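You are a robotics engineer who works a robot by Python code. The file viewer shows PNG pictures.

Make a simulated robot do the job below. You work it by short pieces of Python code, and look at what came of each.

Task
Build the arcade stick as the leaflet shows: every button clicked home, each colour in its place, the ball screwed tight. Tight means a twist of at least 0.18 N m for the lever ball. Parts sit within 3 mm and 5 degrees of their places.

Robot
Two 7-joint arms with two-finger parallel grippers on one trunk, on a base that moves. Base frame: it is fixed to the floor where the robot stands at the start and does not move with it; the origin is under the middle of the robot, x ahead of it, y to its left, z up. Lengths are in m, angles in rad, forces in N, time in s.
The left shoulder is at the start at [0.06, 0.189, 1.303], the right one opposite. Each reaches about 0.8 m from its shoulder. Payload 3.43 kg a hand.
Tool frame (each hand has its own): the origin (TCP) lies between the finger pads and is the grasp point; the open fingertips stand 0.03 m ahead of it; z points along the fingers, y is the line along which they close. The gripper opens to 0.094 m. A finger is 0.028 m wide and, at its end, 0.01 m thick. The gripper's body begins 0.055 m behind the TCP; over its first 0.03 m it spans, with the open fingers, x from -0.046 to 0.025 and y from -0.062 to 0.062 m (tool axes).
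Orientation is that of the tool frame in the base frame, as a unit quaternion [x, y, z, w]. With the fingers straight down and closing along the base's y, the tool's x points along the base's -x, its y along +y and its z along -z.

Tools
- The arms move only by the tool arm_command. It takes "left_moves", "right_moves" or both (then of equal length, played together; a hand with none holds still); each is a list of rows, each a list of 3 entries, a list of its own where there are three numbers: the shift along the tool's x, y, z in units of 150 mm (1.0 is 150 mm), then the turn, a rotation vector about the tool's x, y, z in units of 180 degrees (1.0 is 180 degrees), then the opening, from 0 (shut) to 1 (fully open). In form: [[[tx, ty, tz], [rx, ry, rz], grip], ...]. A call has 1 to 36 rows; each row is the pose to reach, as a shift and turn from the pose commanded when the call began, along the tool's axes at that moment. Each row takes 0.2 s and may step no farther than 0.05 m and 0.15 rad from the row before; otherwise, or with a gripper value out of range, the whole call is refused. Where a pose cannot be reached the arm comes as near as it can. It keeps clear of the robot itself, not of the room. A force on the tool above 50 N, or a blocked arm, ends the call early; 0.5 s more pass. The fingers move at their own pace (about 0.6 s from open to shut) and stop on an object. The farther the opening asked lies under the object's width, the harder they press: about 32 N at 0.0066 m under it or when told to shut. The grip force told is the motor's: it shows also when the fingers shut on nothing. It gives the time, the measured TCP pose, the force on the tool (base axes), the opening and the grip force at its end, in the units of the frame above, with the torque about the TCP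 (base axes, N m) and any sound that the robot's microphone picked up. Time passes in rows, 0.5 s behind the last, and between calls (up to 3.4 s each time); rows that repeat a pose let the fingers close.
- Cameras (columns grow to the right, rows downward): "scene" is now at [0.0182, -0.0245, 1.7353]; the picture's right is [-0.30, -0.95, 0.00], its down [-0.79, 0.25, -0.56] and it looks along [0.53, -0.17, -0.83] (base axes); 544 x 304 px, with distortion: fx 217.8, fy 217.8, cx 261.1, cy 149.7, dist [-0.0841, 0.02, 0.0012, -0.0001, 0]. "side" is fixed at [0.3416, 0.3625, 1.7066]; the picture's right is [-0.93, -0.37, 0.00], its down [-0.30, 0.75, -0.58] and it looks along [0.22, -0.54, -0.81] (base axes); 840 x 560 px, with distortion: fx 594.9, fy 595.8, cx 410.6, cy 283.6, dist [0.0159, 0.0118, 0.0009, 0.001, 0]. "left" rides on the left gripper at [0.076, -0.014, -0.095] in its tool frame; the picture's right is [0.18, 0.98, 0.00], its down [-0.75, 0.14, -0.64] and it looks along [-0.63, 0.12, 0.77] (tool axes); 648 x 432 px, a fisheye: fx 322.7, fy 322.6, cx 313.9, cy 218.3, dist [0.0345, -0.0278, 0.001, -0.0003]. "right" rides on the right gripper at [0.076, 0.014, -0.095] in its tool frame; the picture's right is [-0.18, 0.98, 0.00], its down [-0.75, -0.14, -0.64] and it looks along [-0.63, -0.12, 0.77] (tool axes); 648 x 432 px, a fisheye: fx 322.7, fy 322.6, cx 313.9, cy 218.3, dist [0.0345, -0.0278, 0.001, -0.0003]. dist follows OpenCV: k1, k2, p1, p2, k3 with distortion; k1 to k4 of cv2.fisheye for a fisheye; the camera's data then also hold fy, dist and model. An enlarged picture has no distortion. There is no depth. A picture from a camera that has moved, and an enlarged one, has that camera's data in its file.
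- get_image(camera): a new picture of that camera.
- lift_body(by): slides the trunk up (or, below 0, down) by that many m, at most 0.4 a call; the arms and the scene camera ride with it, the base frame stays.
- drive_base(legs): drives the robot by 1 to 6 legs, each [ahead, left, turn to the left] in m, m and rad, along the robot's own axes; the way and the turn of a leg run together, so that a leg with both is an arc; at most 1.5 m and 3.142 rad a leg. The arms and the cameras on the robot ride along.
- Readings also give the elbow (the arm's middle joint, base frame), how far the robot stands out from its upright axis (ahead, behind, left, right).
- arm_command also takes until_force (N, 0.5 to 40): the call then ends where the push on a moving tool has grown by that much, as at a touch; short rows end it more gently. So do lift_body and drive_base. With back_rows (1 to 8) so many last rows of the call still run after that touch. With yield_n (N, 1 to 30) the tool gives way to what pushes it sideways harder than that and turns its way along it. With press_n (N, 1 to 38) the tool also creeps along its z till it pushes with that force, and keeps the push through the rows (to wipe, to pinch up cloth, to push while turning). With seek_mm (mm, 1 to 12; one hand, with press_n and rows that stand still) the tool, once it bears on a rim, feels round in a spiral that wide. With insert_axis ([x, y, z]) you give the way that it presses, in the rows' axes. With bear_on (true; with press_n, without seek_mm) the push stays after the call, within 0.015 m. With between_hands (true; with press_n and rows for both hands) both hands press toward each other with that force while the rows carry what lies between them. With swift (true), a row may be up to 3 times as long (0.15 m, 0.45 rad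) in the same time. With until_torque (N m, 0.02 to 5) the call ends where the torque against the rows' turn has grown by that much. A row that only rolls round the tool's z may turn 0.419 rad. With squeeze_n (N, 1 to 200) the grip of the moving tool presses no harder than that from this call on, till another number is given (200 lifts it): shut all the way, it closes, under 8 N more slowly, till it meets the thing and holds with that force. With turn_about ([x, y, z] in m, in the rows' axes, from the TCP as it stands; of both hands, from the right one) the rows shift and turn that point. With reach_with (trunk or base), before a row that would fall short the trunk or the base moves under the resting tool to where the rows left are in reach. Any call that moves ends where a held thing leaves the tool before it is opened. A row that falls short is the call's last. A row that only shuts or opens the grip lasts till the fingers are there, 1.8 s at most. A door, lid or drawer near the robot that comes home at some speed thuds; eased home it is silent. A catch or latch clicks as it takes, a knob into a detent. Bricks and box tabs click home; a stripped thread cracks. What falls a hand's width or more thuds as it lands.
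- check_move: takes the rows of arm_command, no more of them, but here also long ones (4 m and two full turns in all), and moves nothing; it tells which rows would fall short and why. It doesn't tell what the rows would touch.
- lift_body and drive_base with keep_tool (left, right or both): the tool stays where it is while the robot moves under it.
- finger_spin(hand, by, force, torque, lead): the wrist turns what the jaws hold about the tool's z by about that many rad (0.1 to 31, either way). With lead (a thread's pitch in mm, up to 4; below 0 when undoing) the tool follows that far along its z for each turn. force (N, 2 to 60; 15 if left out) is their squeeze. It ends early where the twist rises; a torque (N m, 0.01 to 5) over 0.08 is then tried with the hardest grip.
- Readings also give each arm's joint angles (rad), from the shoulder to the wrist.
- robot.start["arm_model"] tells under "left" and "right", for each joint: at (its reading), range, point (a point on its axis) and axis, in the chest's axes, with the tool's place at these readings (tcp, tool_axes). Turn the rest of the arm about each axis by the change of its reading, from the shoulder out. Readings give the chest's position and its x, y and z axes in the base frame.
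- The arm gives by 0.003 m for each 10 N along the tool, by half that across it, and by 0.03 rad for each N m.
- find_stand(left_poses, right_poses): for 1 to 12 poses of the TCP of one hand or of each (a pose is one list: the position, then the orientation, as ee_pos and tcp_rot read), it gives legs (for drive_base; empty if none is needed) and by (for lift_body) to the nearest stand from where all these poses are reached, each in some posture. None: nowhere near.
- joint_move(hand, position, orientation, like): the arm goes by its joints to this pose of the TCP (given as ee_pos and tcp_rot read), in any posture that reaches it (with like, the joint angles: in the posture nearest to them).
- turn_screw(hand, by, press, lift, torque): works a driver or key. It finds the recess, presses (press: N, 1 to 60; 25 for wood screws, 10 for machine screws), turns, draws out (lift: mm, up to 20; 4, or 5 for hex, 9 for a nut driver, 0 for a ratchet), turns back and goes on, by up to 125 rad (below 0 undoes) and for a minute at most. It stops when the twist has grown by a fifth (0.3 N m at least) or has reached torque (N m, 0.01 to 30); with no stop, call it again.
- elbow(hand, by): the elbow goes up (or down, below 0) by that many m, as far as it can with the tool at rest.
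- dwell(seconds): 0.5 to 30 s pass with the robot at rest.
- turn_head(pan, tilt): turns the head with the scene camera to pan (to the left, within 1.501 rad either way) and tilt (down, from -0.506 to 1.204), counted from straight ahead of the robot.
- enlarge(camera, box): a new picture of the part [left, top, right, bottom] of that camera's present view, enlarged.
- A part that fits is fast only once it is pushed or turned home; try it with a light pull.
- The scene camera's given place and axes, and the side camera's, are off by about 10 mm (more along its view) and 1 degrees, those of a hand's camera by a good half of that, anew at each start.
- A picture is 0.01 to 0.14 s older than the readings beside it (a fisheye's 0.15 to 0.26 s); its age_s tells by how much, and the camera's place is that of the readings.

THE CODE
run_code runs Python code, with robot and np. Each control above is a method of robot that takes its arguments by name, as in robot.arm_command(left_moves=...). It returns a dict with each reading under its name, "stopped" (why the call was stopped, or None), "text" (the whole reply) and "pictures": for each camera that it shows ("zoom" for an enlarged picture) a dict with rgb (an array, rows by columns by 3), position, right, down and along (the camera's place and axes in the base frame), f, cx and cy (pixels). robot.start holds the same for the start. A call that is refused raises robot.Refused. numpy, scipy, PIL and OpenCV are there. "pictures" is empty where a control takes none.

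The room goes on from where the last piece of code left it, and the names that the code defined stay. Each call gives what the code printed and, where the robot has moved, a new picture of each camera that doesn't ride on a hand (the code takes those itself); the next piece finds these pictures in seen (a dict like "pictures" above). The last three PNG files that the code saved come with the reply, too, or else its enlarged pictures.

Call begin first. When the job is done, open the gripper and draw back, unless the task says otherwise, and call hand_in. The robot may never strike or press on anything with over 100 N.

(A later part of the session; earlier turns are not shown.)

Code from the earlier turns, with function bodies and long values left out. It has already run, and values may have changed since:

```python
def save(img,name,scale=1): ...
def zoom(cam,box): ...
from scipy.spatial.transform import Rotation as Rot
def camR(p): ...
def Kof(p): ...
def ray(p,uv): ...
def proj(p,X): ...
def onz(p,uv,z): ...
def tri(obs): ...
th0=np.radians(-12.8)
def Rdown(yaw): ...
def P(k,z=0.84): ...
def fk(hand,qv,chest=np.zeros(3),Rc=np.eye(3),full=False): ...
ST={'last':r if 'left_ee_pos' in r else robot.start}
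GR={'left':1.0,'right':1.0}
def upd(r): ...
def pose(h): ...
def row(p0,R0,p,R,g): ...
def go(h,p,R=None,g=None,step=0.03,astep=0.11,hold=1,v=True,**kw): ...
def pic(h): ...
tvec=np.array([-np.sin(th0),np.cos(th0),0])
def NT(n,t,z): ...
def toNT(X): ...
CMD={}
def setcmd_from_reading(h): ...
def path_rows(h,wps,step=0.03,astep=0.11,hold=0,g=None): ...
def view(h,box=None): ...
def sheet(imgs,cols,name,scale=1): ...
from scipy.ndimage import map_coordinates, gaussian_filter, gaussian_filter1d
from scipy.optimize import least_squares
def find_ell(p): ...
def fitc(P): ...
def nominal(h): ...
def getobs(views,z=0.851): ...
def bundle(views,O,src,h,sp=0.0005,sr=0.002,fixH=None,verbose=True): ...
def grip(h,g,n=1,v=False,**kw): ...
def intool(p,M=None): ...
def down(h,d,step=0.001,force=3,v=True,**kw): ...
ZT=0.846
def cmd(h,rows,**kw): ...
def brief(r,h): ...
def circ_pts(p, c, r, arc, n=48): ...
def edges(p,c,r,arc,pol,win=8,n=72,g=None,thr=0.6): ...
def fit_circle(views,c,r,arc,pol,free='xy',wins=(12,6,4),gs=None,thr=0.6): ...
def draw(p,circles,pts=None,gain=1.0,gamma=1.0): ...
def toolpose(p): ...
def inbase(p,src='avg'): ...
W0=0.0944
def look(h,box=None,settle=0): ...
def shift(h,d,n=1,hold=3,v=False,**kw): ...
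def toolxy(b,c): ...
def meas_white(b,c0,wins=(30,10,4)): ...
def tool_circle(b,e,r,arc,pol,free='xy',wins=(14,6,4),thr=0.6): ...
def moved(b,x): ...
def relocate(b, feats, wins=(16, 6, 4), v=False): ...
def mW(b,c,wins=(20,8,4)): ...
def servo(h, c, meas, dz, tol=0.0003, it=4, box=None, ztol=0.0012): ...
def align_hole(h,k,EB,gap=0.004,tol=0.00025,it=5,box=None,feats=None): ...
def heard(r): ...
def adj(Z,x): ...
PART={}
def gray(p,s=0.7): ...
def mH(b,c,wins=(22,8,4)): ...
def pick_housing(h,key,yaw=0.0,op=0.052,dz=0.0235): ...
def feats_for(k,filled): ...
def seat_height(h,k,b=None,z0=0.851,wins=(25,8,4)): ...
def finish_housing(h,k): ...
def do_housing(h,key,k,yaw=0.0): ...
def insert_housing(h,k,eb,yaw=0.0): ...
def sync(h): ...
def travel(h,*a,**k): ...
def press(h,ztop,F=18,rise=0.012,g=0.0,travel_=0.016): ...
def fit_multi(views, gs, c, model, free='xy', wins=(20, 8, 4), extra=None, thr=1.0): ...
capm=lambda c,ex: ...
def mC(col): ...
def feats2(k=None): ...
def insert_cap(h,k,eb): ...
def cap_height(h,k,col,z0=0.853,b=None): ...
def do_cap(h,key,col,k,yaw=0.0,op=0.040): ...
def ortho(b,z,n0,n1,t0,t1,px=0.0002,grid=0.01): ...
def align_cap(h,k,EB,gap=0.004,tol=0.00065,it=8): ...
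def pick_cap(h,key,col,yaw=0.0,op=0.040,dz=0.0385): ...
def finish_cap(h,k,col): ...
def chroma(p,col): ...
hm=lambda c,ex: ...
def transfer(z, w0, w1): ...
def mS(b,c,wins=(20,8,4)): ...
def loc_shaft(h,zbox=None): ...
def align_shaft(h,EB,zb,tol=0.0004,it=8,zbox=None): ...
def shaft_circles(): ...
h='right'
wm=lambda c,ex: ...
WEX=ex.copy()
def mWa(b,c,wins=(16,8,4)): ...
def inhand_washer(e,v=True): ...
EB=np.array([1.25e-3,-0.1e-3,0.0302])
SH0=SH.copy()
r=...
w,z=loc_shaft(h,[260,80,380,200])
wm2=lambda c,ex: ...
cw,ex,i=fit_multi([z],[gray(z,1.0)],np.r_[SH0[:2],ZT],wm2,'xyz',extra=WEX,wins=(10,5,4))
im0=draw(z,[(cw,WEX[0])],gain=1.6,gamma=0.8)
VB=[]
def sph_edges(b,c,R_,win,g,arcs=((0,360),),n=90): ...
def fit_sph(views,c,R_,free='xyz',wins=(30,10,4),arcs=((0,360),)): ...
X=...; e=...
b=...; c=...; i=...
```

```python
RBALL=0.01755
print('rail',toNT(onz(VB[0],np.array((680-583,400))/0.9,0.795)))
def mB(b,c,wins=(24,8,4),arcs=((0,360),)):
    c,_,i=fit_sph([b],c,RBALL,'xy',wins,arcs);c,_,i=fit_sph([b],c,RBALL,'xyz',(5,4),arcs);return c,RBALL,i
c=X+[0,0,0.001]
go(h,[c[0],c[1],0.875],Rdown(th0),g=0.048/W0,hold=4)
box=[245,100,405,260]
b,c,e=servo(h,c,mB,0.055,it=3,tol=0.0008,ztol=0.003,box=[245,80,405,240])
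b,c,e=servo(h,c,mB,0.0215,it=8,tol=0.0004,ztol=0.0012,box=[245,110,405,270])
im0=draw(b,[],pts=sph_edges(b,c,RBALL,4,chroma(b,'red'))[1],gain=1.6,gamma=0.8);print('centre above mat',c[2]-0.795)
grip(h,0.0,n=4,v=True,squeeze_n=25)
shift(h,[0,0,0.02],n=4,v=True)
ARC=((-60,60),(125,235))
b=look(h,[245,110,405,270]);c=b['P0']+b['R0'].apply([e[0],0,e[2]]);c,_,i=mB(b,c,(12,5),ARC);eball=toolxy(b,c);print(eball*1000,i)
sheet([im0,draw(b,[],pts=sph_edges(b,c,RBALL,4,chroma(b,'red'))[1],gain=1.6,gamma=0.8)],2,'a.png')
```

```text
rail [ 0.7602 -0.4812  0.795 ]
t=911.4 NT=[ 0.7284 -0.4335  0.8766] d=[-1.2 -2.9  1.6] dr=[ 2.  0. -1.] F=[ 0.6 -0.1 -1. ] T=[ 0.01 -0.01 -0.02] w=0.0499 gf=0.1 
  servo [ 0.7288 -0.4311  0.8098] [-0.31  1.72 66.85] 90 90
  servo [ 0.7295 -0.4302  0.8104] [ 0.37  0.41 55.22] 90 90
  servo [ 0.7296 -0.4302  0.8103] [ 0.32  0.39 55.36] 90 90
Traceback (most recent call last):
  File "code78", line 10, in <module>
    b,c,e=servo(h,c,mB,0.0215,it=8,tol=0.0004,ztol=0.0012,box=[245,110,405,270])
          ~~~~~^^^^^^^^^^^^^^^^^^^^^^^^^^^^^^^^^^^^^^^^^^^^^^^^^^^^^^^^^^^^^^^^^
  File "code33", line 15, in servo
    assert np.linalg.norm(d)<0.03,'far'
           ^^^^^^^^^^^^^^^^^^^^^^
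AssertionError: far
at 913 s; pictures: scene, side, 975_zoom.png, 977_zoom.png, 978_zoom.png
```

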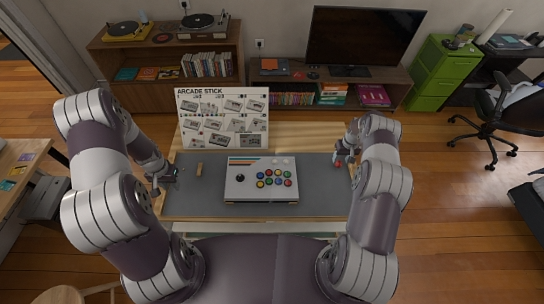

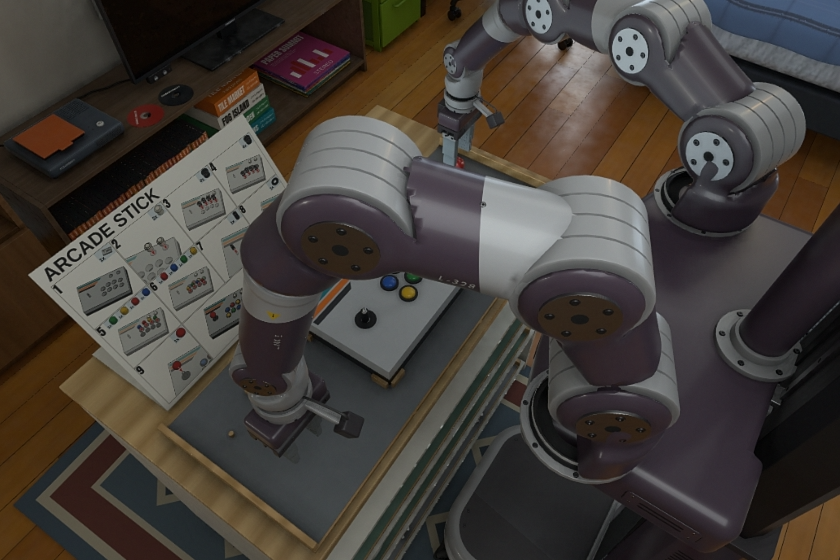

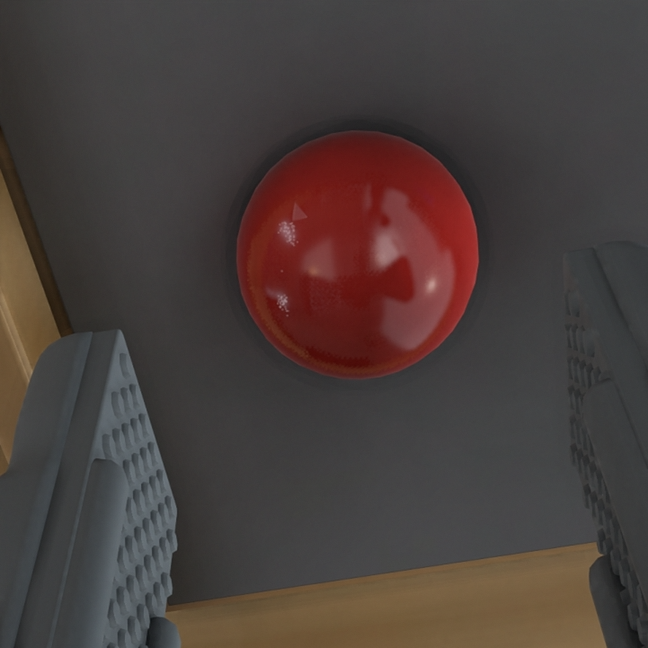

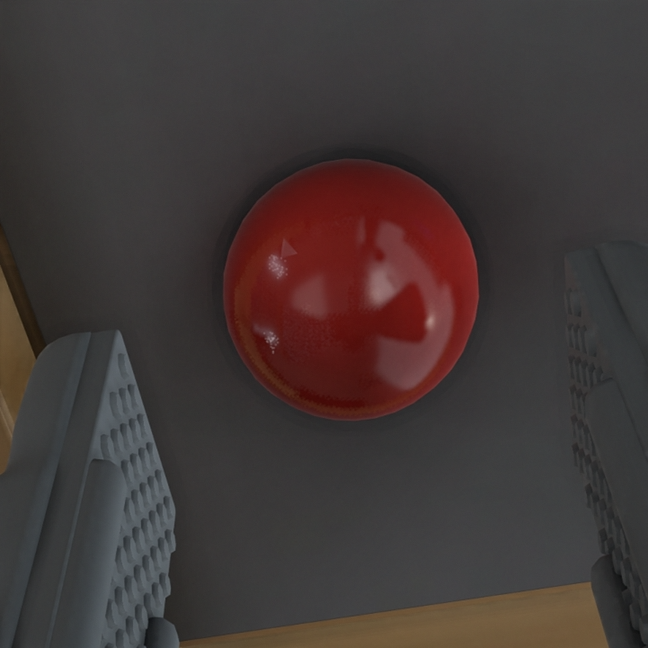

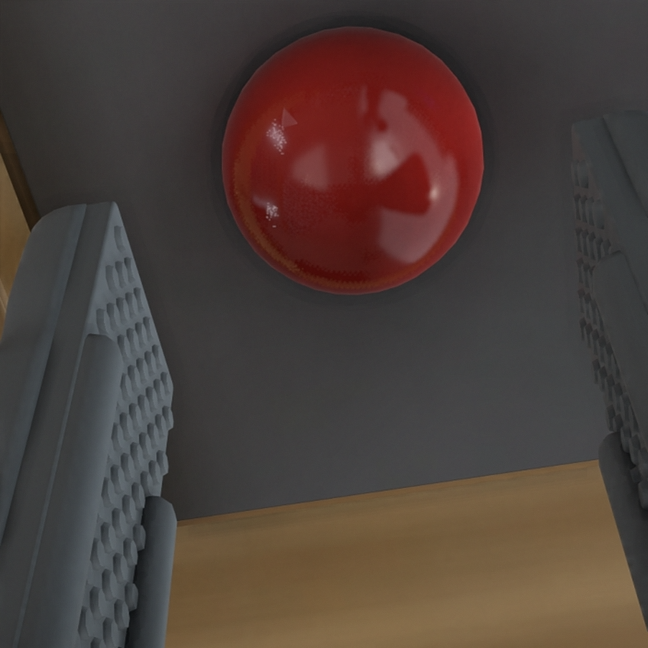

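```python
b,c,e=servo(h,c,mB,0.036,it=3,tol=0.001,ztol=0.003,box=[245,100,405,260])
b,c,e=servo(h,c,mB,0.0215,it=8,tol=0.00045,ztol=0.0012,box=[245,110,405,270])
im0=draw(b,[],pts=sph_edges(b,c,RBALL,4,chroma(b,'red'))[1],gain=1.6,gamma=0.8);print('centre above mat',c[2]-0.795)
grip(h,0.0,n=4,v=True,squeeze_n=25)
shift(h,[0,0,0.02],n=4,v=True)
ARC=((-60,60),(125,235))
b=look(h,[245,110,405,270]);c=b['P0']+b['R0'].apply([e[0],0,e[2]]);c,_,i=mB(b,c,(12,5),ARC);eball=toolxy(b,c);print(eball*1000,i)
sheet([im0,draw(b,[],pts=sph_edges(b,c,RBALL,4,chroma(b,'red'))[1],gain=1.6,gamma=0.8)],2,'a.png')
```

```text
servo [ 0.7295 -0.4302  0.8104] [ 0.36  0.4  55.25] 90 90
  servo [ 0.7297 -0.4308  0.81  ] [-0.48 -0.42 36.  ] 90 90
  servo [ 0.7298 -0.4308  0.8099] [-0.54 -0.43 36.14] 90 90
  servo [ 0.7294 -0.4309  0.8092] [-0.4  -0.51 21.09] 86 90
  servo [ 0.7294 -0.431   0.8091] [-0.36 -0.52 21.18] 84 90
  servo [ 0.7301 -0.4312  0.8094] [ 0.35  0.7  20.94] 89 90
  servo [ 0.73   -0.4312  0.8094] [ 0.42  0.68 20.92] 88 89
  servo [ 0.729  -0.4311  0.8092] [ 0.03 -0.75 21.19] 87 89
  servo [ 0.7289 -0.431   0.8093] [ 0.05 -0.7  21.07] 88 89
  servo [ 0.7296 -0.4307  0.8092] [-0.34  0.51 20.9 ] 90 90
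centre above mat 0.014150114575672723
t=922.9 NT=[ 0.7295 -0.4317  0.8308] d=[-0.6 -1.9  1.5] dr=[ 4.  0. -1.] F=[-1.6 -0.8  1.1] T=[0.01 0.   0.04] w=0.0333 gf=23.8 
t=924.4 NT=[ 0.7292 -0.4314  0.8511] d=[-0.9 -1.5  1.8] dr=[ 4. -2. -1.] F=[ 1.  -0.2 -0.3] T=[-0.03 -0.01  0.02] w=0.0333 gf=24.0 
[-0.556  -0.1062 21.4688] {'n': 55, 'inl': 55}
at 924 s; pictures: scene, side, a.png
```

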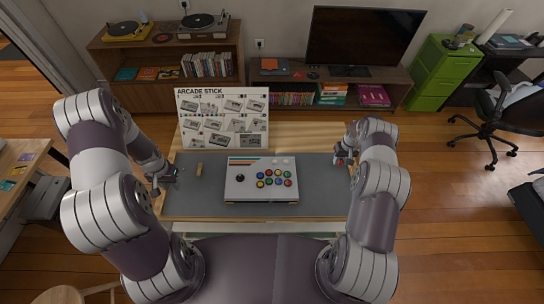

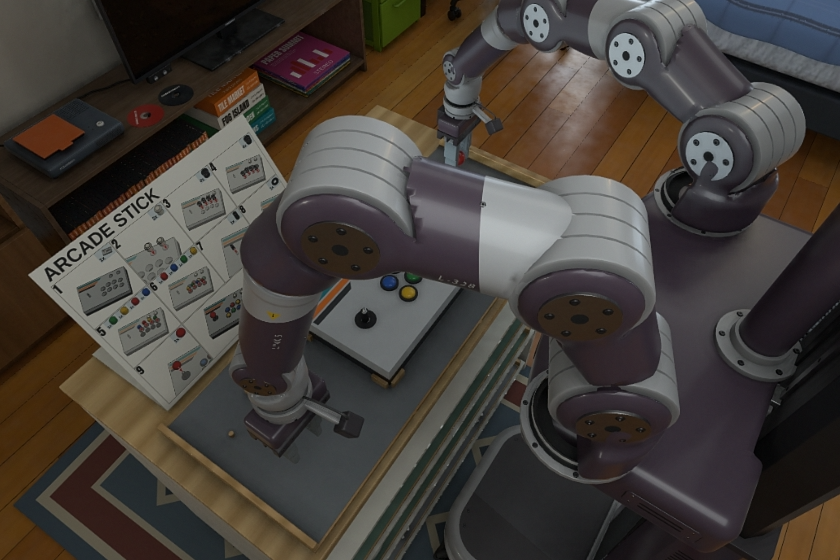

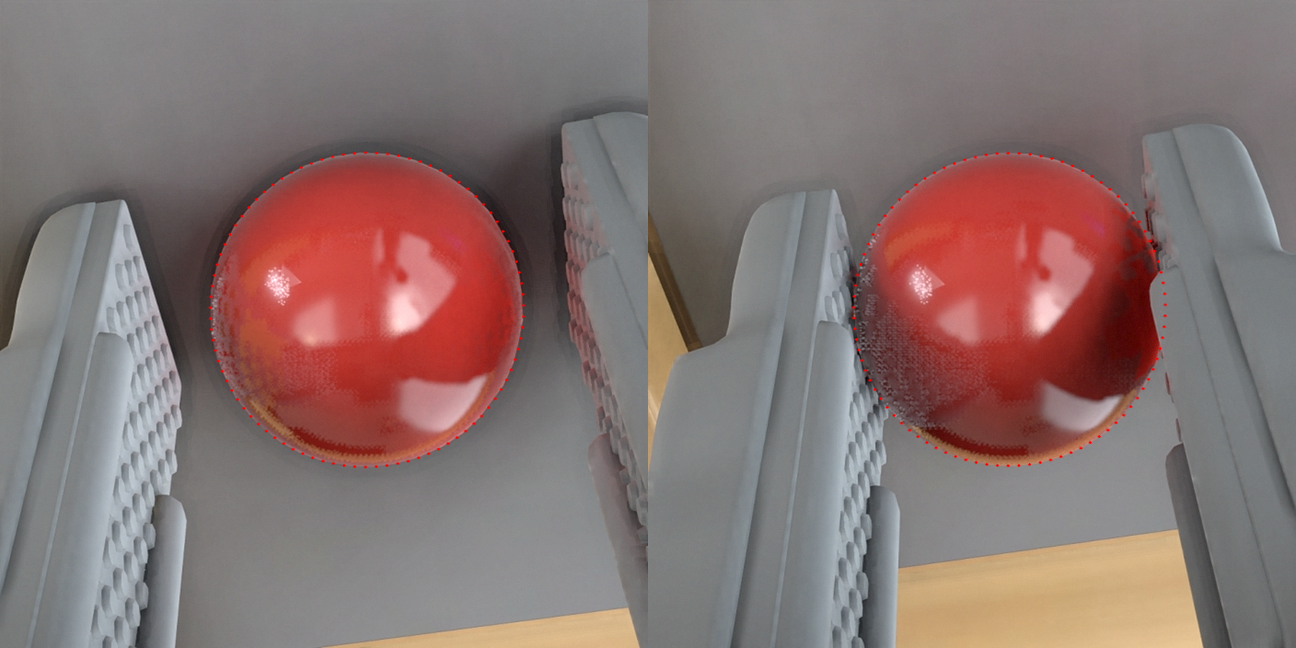

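```python
SH=SH0.copy()
EB=np.array([-0.0005,-0.0001,0.0213+0.0147])
travel(h,np.r_[SH[:2],SH[2]+EB[2]+0.012],Rdown(th0),zs=0.935)
w,z,pb=align_shaft(h,EB,SH[2]+0.003,it=10,tol=0.00035,zbox=[255,90,395,230])
print(ST['last']['text'])
save(draw(z,shaft_circles()+[(np.r_[SH[:2],ZT],0.019),(pb,0.003,(255,255,0))],gain=1.4,gamma=0.9),'a.png',1.2)
```

```text
t=929.1 NT=[0.6338 0.0182 0.9293] d=[-0.5 -0.8  0.3] dr=[ 2. -2. -1.] F=[ 0.7 -0.2 -0.4] T=[-0.01  0.03 -0.03] w=0.0333 gf=23.1 
   reloc [0.05 1.96 1.67] -5.2 inl 360 385
  err mm [ -0.04  -1.44 -10.9 ] F [0.6, -0.3, -0.4]
   reloc [0.04 0.98 0.7 ] -3.8 inl 338 369
  err mm [-0.2   0.03  0.25] F [-0.4, -0.1, -0.4]
time: 930.7
left_ee_pos: [0.5942, 0.1354, 0.9573]
left_tcp_rot: [0.112, 0.994, -0.002, 0.002]
left_ft_force: [-0.1, -0.8, 0.0]
left_mean force: [-0.06, 0.15, 0.24]
left_wrist_torque: [-0.03, 0.0, -0.04]
left_width: 0.0348
left_grip_force: 0.1
left_joint angles: [0.445, 0.38, 0.747, 1.71, 0.017, 0.298, -0.468]
left_elbow: [0.4839, 0.1113, 1.4079]
right_ee_pos: [0.6225, -0.1228, 0.9188]
right_tcp_rot: [0.112, 0.994, 0.001, 0.001]
right_ft_force: [-0.4, -0.1, -0.4]
right_mean force: [-0.03, -0.05, -0.11]
right_wrist_torque: [0.0, -0.02, -0.02]
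right_width: 0.0333
right_grip_force: 22.9
right_joint angles: [-0.62, 0.906, 0.44, 1.187, 0.002, 0.606, 0.625]
right_elbow: [0.4508, -0.1937, 1.3202]
right joints allow a turn about the tool's z of: [2.269, -3.491]
trunk travel left (down, up): [-0.796, 0.194]
robot x, y, heading: [0.1703, -0.1076, -0.222]
stands out: [0.5, 0.258, 0.382, 0.279]
chest position: [0.1704, -0.1094, 1.2269]
chest axes: [[0.976, -0.2179, -0.0018], [0.2179, 0.976, -0.0013], [0.002, 0.0009, 1.0]]
head pan, tilt: [0.002, 0.949]
at 931 s; pictures: scene, side, a.png
```

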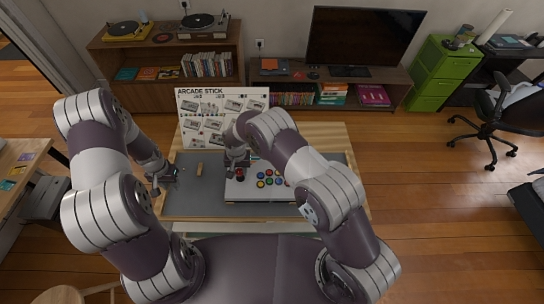

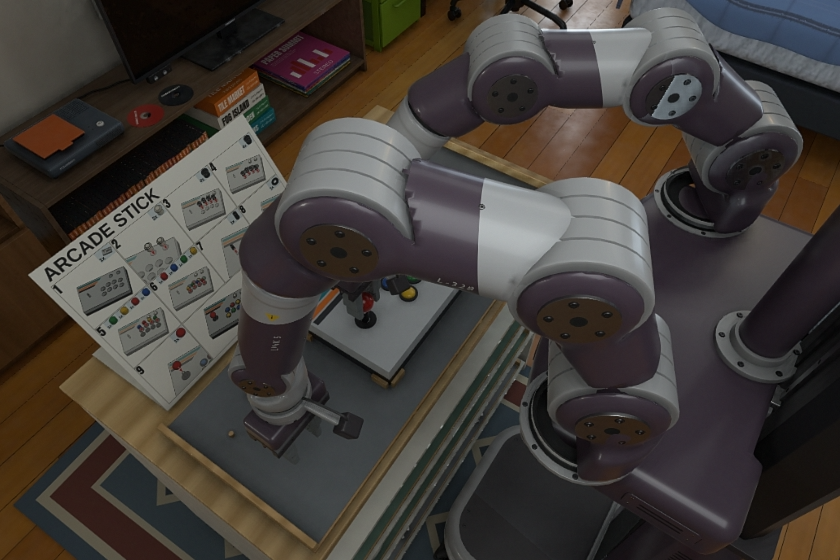

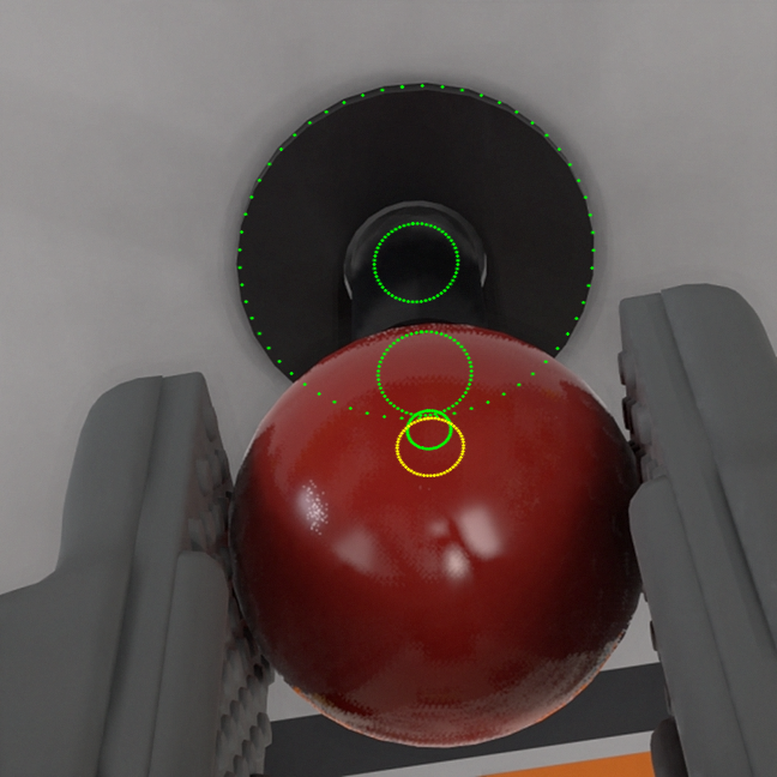

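```python
def ballstate(tag=''):
    w,z=loc_shaft(h,[245,110,405,270])
    c=z['P0']+z['R0'].apply(eball);c,_,i=mB(z,c,(14,6),ARC)
    print(tag,'ball centre vs stud tip',np.round(toNT(c-SH)*1000,2),'in tool',np.round(toolxy(z,c)*1000,2),i)
    return z,c
z,c=ballstate('before')
sync(h);r=down(h,0.014,0.0004,3.5)
z,c=ballstate('touch');save(draw(z,[],gain=1.4,gamma=0.9),'a.png')
zz=zoom('side',[335,280,400,335]);save(zz['rgb'],'b.png')
```

```text
reloc [0.04 0.98 0.72] -3.8 inl 338 369
before ball centre vs stud tip [-0.18  0.03 17.92] in tool [-0.14 -0.02 20.85] {'n': 54, 'inl': 47}
t=935.1 NT=[0.632  0.0176 0.9119] d=[-2.3  0.1  0. ] dr=[ 4. -2. -1.] F=[-0.5  2.3 -1.2] T=[ 0.05 -0.02 -0.01] w=0.0333 gf=23.9 stopped in row 19 (right hand): touch
   reloc [0.64 1.22 0.7 ] -5.2 inl 336 358
touch ball centre vs stud tip [-0.11  0.04  9.95] in tool [-0.38 -0.05 21.56] {'n': 53, 'inl': 47}
at 935 s; pictures: scene, side, a.png, b.png
```

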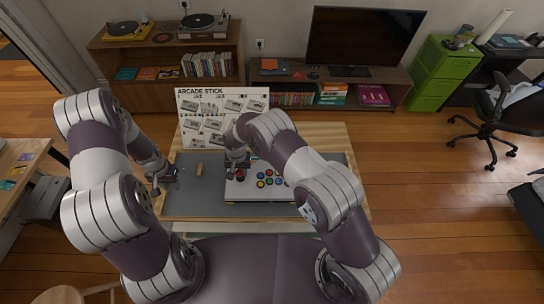

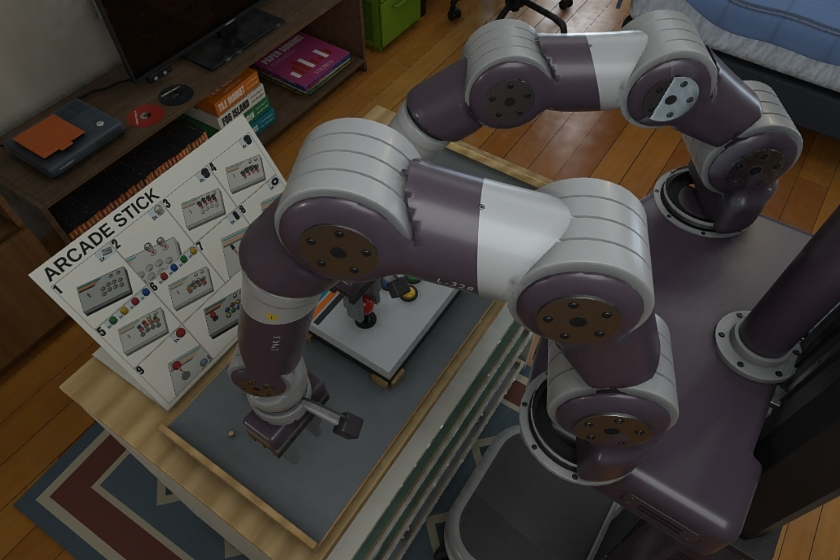

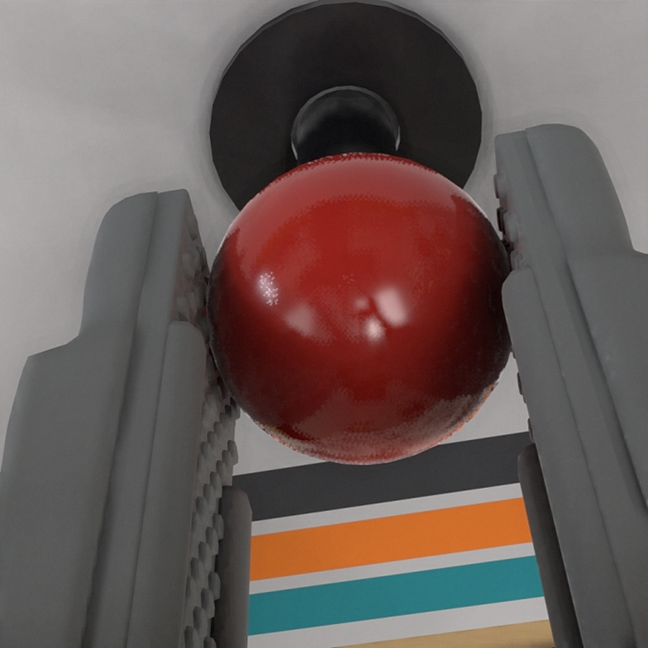

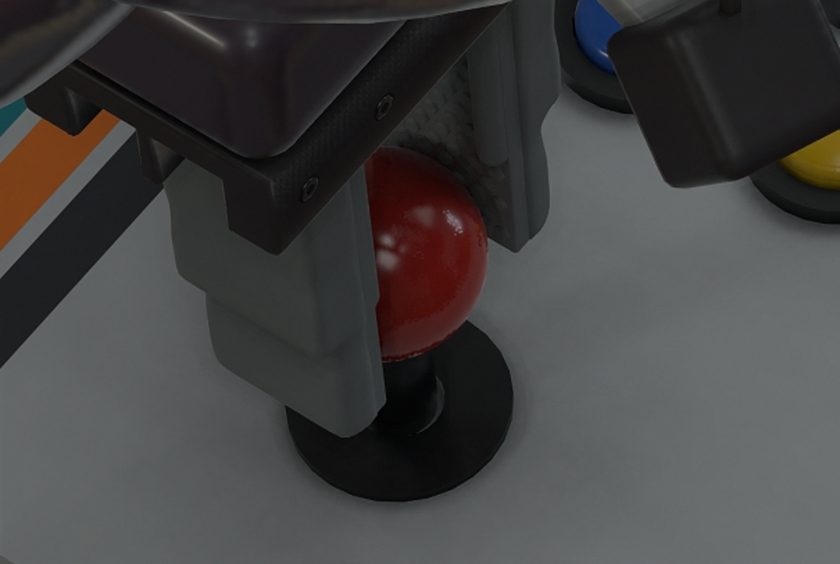

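```python
shift(h,tvec*0.0004,hold=2,v=True)
rows=[[[0,0,0],[0,0,float(0.14*i/np.pi)],0.0] for i in range(0,16)]
r=cmd(h,rows,press_n=4,until_torque=0.15);print(r['text'])
z,c=None,None
b=look(h,[245,110,405,270],settle=1.0);brief(ST['last'],h)
save(draw(b,[],gain=1.4,gamma=0.9),'a.png')
```

```text
t=935.7 NT=[0.632  0.0176 0.9119] d=[-2.3 -0.3  0. ] dr=[ 4. -2. -1.] F=[ 0.   3.  -1.4] T=[ 0.05  0.01 -0.02] w=0.0333 gf=23.3 
time: 939.3
left_ee_pos: [0.5941, 0.1356, 0.9573]
left_tcp_rot: [0.112, 0.994, -0.003, 0.002]
left_ft_force: [0.3, -0.3, -0.4]
left_wrist_torque: [0.03, -0.01, -0.01]
left_width: 0.0348
left_grip_force: 0.0
left_joint angles: [0.445, 0.38, 0.747, 1.71, 0.017, 0.298, -0.466]
left_elbow: [0.4839, 0.1113, 1.4079]
right_ee_pos: [0.6204, -0.1229, 0.9115]
right_tcp_rot: [0.917, 0.399, 0.002, 0.0]
right_ft_force: [-2.1, 2.8, 1.9]
right_wrist_torque: [0.01, 0.01, 0.0]
right_width: 0.0333
right_grip_force: 23.8
right_joint angles: [-0.618, 0.925, 0.445, 1.171, 0.003, 0.595, 2.716]
right_elbow: [0.4528, -0.1953, 1.3185]
right joints allow a turn about the tool's z of: [0.175, -5.585]
trunk travel left (down, up): [-0.796, 0.194]
robot x, y, heading: [0.1703, -0.1076, -0.222]
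stands out: [0.522, 0.258, 0.382, 0.278]
chest position: [0.1711, -0.1088, 1.2276]
chest axes: [[0.976, -0.2179, -0.0013], [0.2179, 0.976, -0.0017], [0.0016, 0.0014, 1.0]]
head pan, tilt: [0.002, 0.949]
t=940.3 NT=[0.6322 0.0176 0.9115] d=[0. 0. 0.] dr=[0. 0. 0.] F=[-1.4  1.9  3. ] T=[-0.    0.02  0.02] w=0.0333 gf=23.0
at 940 s; pictures: scene, side, a.png
```

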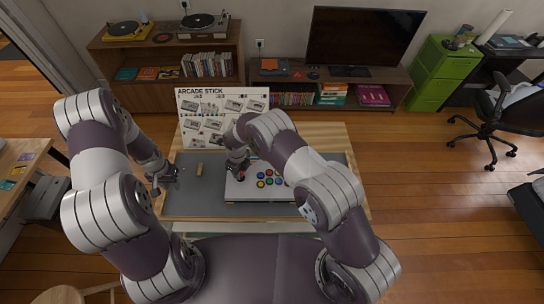

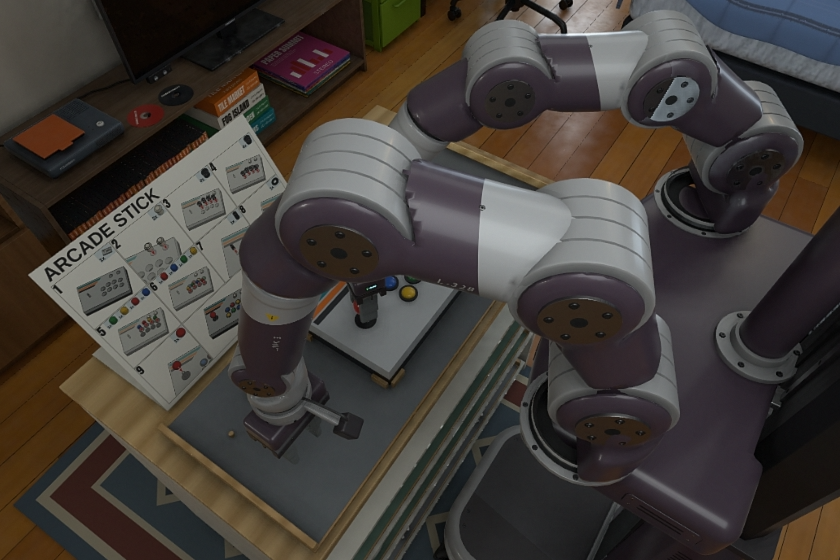

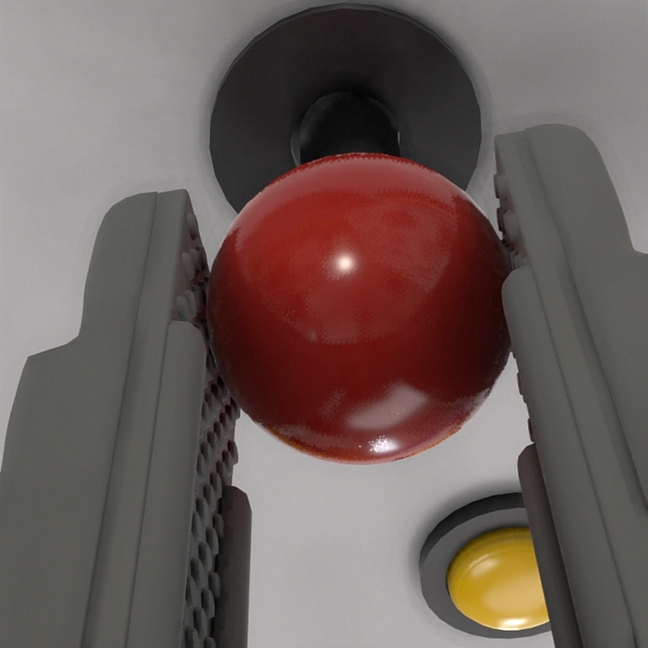

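```python
grip(h,0.047/W0,n=2,v=True)
p0,R0_=CMD[h];go(h,p0,Rot.from_rotvec([0,0,2.1])*R0_,hold=5)
def ballfree(tag=''):
    w,z=loc_shaft(h,[245,110,405,270])
    c=z['P0']+z['R0'].apply([0,0,0.0213]);c,_,i=mB(z,c,(24,8,5),((-70,70),(110,250)));e=toolxy(z,c)
    print(tag,'ball centre vs stud tip',np.round(toNT(c-SH)*1000,2),'in tool',np.round(e*1000,2),i)
    return z,c,e
for k in range(5):
    z,c,e=ballfree()
    if np.hypot(*e[:2])<0.00035: break
    shift(h,z['R0'].apply([e[0],e[1],0])*[0.8,0.8,0],hold=3)
save(draw(z,[],pts=sph_edges(z,c,RBALL,4,chroma(z,'red'))[1],gain=1.4,gamma=0.9),'a.png')
```

```text
t=942.0 NT=[0.6322 0.0176 0.9121] d=[0.  0.  0.6] dr=[-1.  2.  0.] F=[-0.1  0.8  1.6] T=[-0.02  0.01  0.01] w=0.0475 gf=0.1 
t=947.0 NT=[0.6343 0.0166 0.9099] d=[ 2.1 -1.  -1.6] dr=[ -7.   8. -10.] F=[ 0.7 -0.1  0.4] T=[ 0.01 -0.01 -0.02] w=0.0475 gf=0.0 
   reloc [-0.99  2.24  0.02] -3.9 inl 334 361
 ball centre vs stud tip [ 0.04 -0.03  9.21] in tool [-0.92  0.99 19.68] {'n': 62, 'inl': 54}
   reloc [0.35 1.16 0.49] -4.6 inl 330 356
 ball centre vs stud tip [ 1.29 -0.09  6.71] in tool [-1.33  0.02 21.73] {'n': 56, 'inl': 45}
   reloc [0.46 2.67 0.81] -3.7 inl 330 356
 ball centre vs stud tip [ 0.05 -0.02  9.17] in tool [ 0.89  0.23 19.72] {'n': 66, 'inl': 55}
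   reloc [0.81 1.75 0.07] -3.1 inl 325 355
 ball centre vs stud tip [0.03 0.06 9.31] in tool [ 0.75 -0.67 19.16] {'n': 64, 'inl': 54}
   reloc [0.13 2.06 1.51] -4.8 inl 330 358
 ball centre vs stud tip [ 1.37 -0.08  6.6 ] in tool [-1.91 -0.47 22.1 ] {'n': 49, 'inl': 40}
at 952 s; pictures: scene, side, a.png
```

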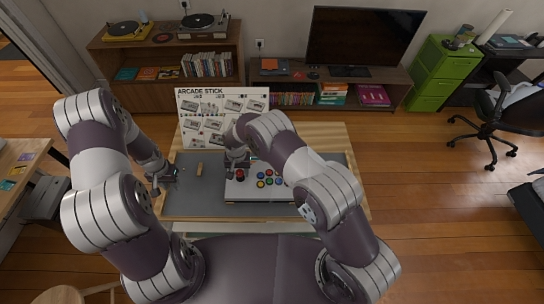

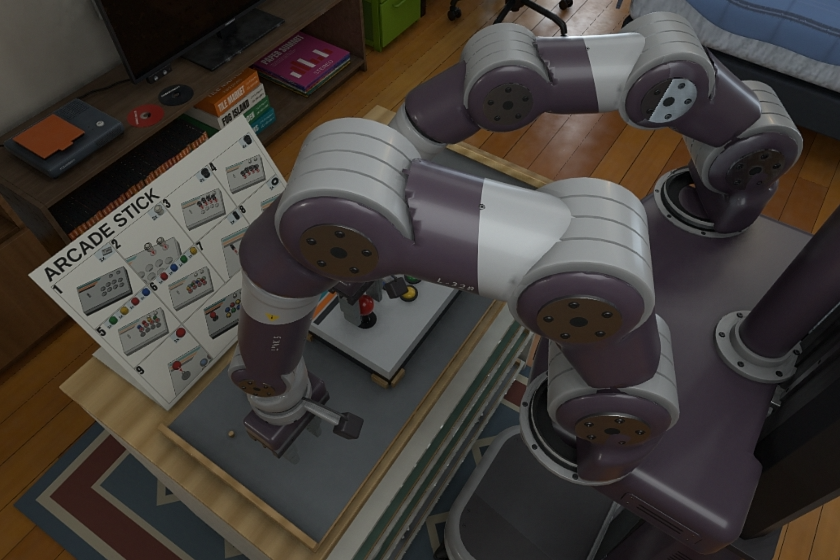

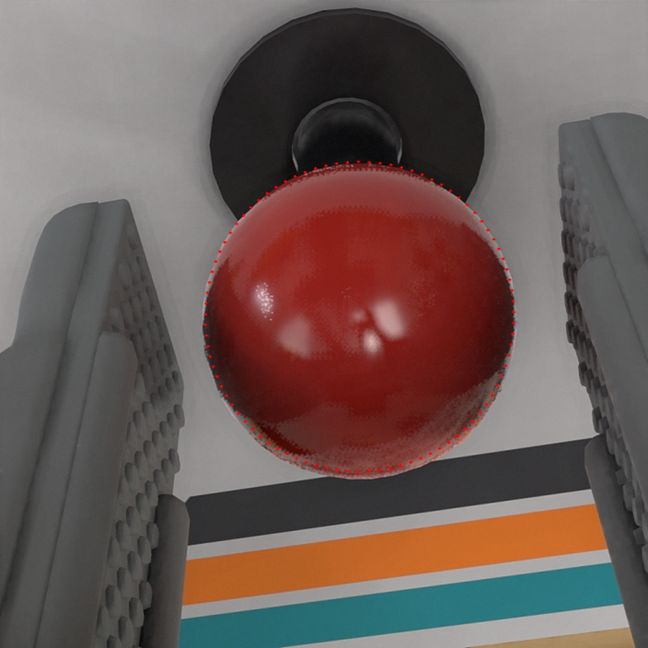

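```python
tl=toNT((z['R0']*Rdown(th0).inv()).as_rotvec());print('tilt',tl*1000)
pc,_=CMD[h];CMD[h]=(np.r_[pc[:2],z['P0'][2]],z['R0'])
go(h,CMD[h][0],Rdown(th0),hold=3)
w,z,pb=align_shaft(h,np.array([0,0,0.0205]),SH[2]+0.0092,it=8,tol=0.0004,zbox=[245,110,405,270])
print('tilt',toNT((z['R0']*Rdown(th0).inv()).as_rotvec())*1000)
r=upd(robot.finger_spin(hand='right',by=12.0,force=15,torque=0.07,lead=1.0));print(r['text'])
```

```text
tilt [-4.721  10.8585 -9.381 ]
t=952.4 NT=[0.635  0.0169 0.9083] d=[ 0.8 -0.8 -1.4] dr=[-2. -4. 11.] F=[ 0.7 -0.7 -0.3] T=[-0.   -0.04  0.  ] w=0.0475 gf=0.0 
   reloc [-0.03  2.03  0.9 ] -4.3 inl 319 347
  err mm [-1.23 -0.19  1.38] F [0.5, -0.8, -0.3]
   reloc [ 0.06  1.16 -0.04] -5.3 inl 318 349
  err mm [-0.2   0.11  1.51] F [-0.7, 0.4, 0.5]
   reloc [0.37 0.86 0.88] -4.3 inl 330 353
  err mm [ 0.01  0.3  -0.28] F [-0.6, -0.6, 0.7]
tilt [-0.2627 -3.6211  6.6169]
time: 1001.5
left_ee_pos: [0.5942, 0.1353, 0.9573]
left_tcp_rot: [0.112, 0.994, -0.002, 0.002]
left_ft_force: [0.5, 0.0, 0.1]
left_mean force: [-0.37, 0.12, -0.27]
left_wrist_torque: [0.04, 0.03, 0.0]
left_width: 0.0348
left_grip_force: 0.0
left_joint angles: [0.445, 0.38, 0.747, 1.71, 0.017, 0.298, -0.468]
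left_elbow: [0.4839, 0.1113, 1.4079]
right_ee_pos: [0.6211, -0.1243, 0.9113]
right_tcp_rot: [-0.176, 0.984, 0.0, 0.007]
right_ft_force: [-0.2, -0.1, -0.4]
right_mean force: [0.03, 0.36, -0.49]
right_wrist_torque: [-0.01, 0.0, 0.0]
right_width: 0.0513
right_grip_force: 0.0
right_joint angles: [-0.621, 0.908, 0.475, 1.159, -0.003, 0.585, 0.052]
right_elbow: [0.4493, -0.1925, 1.3195]
trunk travel left (down, up): [-0.796, 0.194]
robot x, y, heading: [0.1703, -0.1076, -0.222]
stands out: [0.498, 0.258, 0.382, 0.279]
chest position: [0.1708, -0.11, 1.2268]
chest axes: [[0.976, -0.2179, -0.0017], [0.2179, 0.976, -0.0013], [0.002, 0.0009, 1.0]]
head pan, tilt: [0.002, 0.949]
fingers rolled: 12.008
strokes: 6
at 1002 s; pictures: scene, side, 1044_zoom.png, 1046_zoom.png, 1047_zoom.png
```

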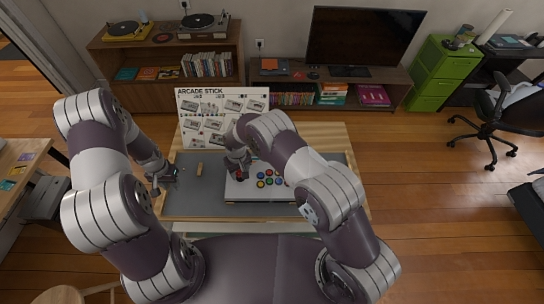

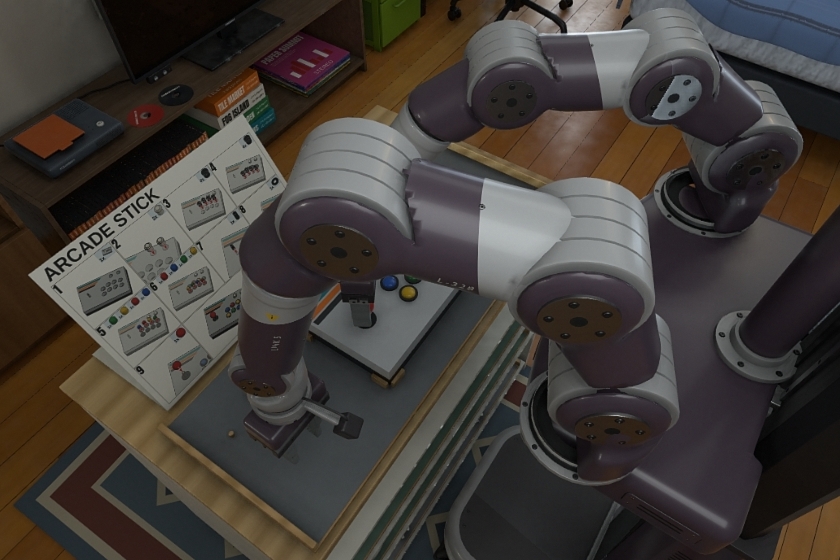

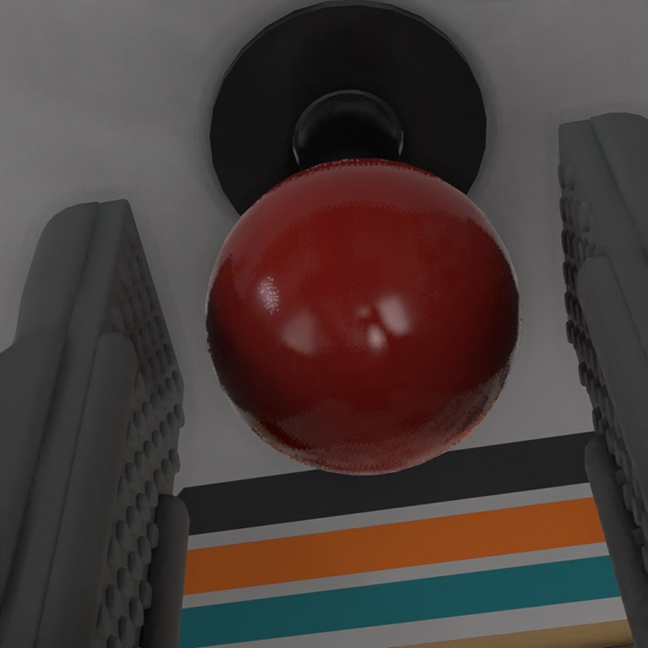

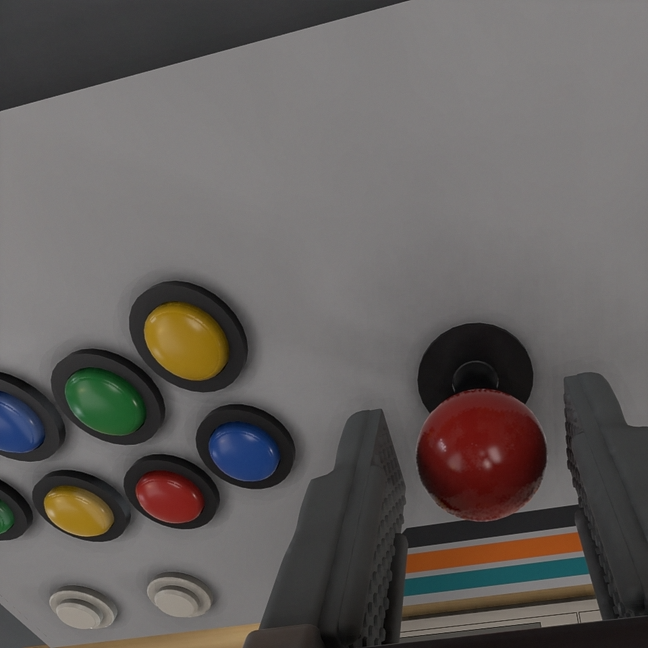

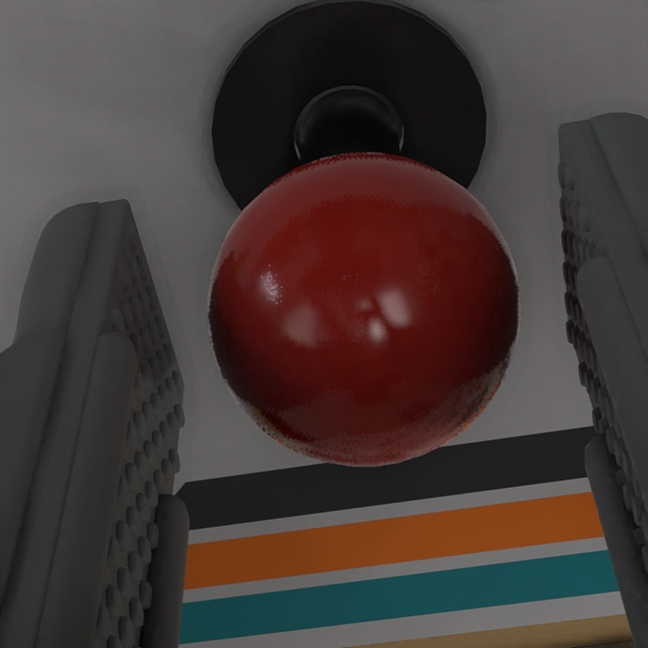

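```python
CMD[h]=pose(h);GR[h]=0.0513/W0
def ballz(z,z0):
    g=chroma(z,'red');zz=z0
    for w_ in (20,8,4):
        c=np.r_[SH[:2],zz];E=np.atleast_2d(ray(z,sph_edges(z,c,RBALL,w_,g,((-50,50),(130,230)))[0]))
        s=least_squares(lambda x:(np.linalg.norm(np.cross(np.r_[SH[:2],x[0]]-z['position'],E),axis=1)-RBALL)*1000,[zz],loss='cauchy',f_scale=0.3,x_scale=1e-3);zz=s.x[0]
    return zz,int((abs(s.fun)<0.3).sum()),len(s.fun)
print('earlier',(np.array(ballz(z,0.89))[0]-SH[2])*1000)
w,z=loc_shaft(h,[245,110,405,270]);zz=ballz(z,0.888);print('now',(zz[0]-SH[2])*1000,zz[1:], 'axis offset',toNT(z['P0']+z['R0'].apply([0,0,0.022])-SH)*1000,'tilt',toNT((z['R0']*Rdown(th0).inv()).as_rotvec())*1000)
save(draw(z,[],pts=sph_edges(z,np.r_[SH[:2],zz[0]],RBALL,4,chroma(z,'red'))[1],gain=1.4,gamma=0.9),'a.png')
```

```text
earlier 9.287090955856335
   reloc [0.1  1.6  0.16] -5.0 inl 215 225
now 7.284103549392462 (49, 50) axis offset [-0.1354 -0.1522  8.4087] tilt [  1.061  -11.2755 570.9133]
at 1002 s; pictures: a.png
```

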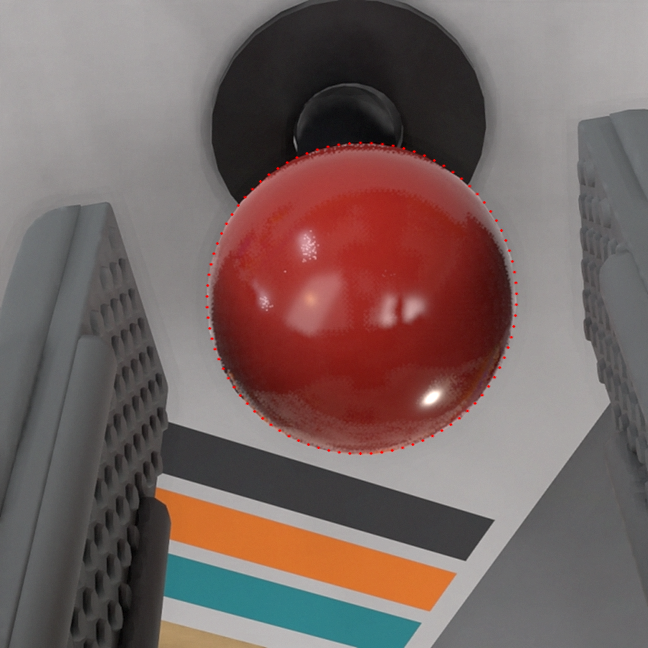

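```python
CMD[h]=(np.r_[pose(h)[0][:2],z['P0'][2]],z['R0'])
go(h,CMD[h][0],Rdown(th0),hold=4)
w,z,pb=align_shaft(h,np.array([0,0,0.0195]),SH[2]+0.0073,it=8,tol=0.0004,zbox=[245,110,405,270])
print('tilt',toNT((z['R0']*Rdown(th0).inv()).as_rotvec())*1000)
r=upd(robot.finger_spin(hand='right',by=22.0,force=15,torque=0.24,lead=1.0));print(r['text'])
CMD[h]=pose(h);GR[h]=r['right_width']/W0
w,z=loc_shaft(h,[245,110,405,270]);zz=ballz(z,0.886);print('now',(zz[0]-SH[2])*1000,zz[1:], 'axis offset',toNT(z['P0']+z['R0'].apply([0,0,0.022])-SH)*1000,'tilt',toNT((z['R0']*Rdown(th0).inv()).as_rotvec())*1000)
save(draw(z,[],pts=sph_edges(z,np.r_[SH[:2],zz[0]],RBALL,4,chroma(z,'red'))[1],gain=1.4,gamma=0.9),'a.png')
```

```text
t=1003.6 NT=[0.6333 0.0161 0.911 ] d=[ 0.1 -0.3 -0.4] dr=[2. 0. 7.] F=[-0.2 -0.2  0.2] T=[-0.    0.01  0.  ] w=0.0513 gf=0.1 
   reloc [0.37 1.53 0.34] -5.8 inl 326 355
  err mm [ 0.46  0.45 -3.12] F [-0.2, -0.2, 0.2]
   reloc [0.38 2.42 0.43] -5.1 inl 332 349
  err mm [-0.55 -0.56 -0.88] F [-0.5, 0.3, 0.1]
   reloc [-0.03  1.93 -0.04] -4.1 inl 327 349
  err mm [ 0.7  -0.37 -0.33] F [0.4, -0.3, -0.4]
   reloc [-0.42  1.81  0.48] -5.4 inl 316 347
  err mm [-0.37 -0.24  0.41] F [-0.8, -0.3, 0.2]
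   reloc [-0.43  1.82  0.56] -5.5 inl 317 347
  err mm [-0.36 -0.26  0.38] F [-0.6, 0.2, 0.4]
   reloc [-0.4   1.81  0.58] -5.6 inl 318 348
  err mm [-0.27 -0.1  -0.09] F [0.4, 0.3, -0.1]
tilt [0.4403 2.0543 1.3608]
time: 1053.9
left_ee_pos: [0.5942, 0.1354, 0.9573]
left_tcp_rot: [0.112, 0.994, -0.002, 0.002]
left_ft_force: [0.0, 0.1, 0.4]
left_mean force: [-0.13, 0.19, 0.17]
left_wrist_torque: [0.05, 0.02, 0.02]
left_width: 0.0348
left_grip_force: 0.0
left_joint angles: [0.445, 0.38, 0.747, 1.71, 0.017, 0.298, -0.468]
left_elbow: [0.4839, 0.1113, 1.4079]
right_ee_pos: [0.6219, -0.1239, 0.9066]
right_tcp_rot: [0.706, 0.708, 0.003, 0.003]
right_ft_force: [0.0, -0.2, -1.0]
right_mean force: [-0.14, -0.06, -0.33]
right_wrist_torque: [-0.01, 0.04, 0.02]
right_width: 0.0511
right_grip_force: 0.0
right_joint angles: [-0.621, 0.922, 0.48, 1.143, -0.005, 0.588, 1.974]
right_elbow: [0.452, -0.1942, 1.3119]
trunk travel left (down, up): [-0.796, 0.194]
robot x, y, heading: [0.1703, -0.1076, -0.222]
stands out: [0.498, 0.258, 0.382, 0.279]
chest position: [0.1708, -0.1099, 1.2268]
chest axes: [[0.976, -0.2179, -0.0017], [0.2179, 0.976, -0.0013], [0.002, 0.0009, 1.0]]
head pan, tilt: [0.002, 0.949]
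fingers rolled: 10.664
strokes: 6
stopped: the twist at the wrist rose to the torque asked for
   reloc [0.18 2.13 0.17] -6.4 inl 112 140
now 5.764379543247933 (48, 50) axis offset [0.2902 0.3046 3.3787] tilt [    6.0096    -5.9803 -1349.9406]
at 1054 s; pictures: scene, side, a.png
```

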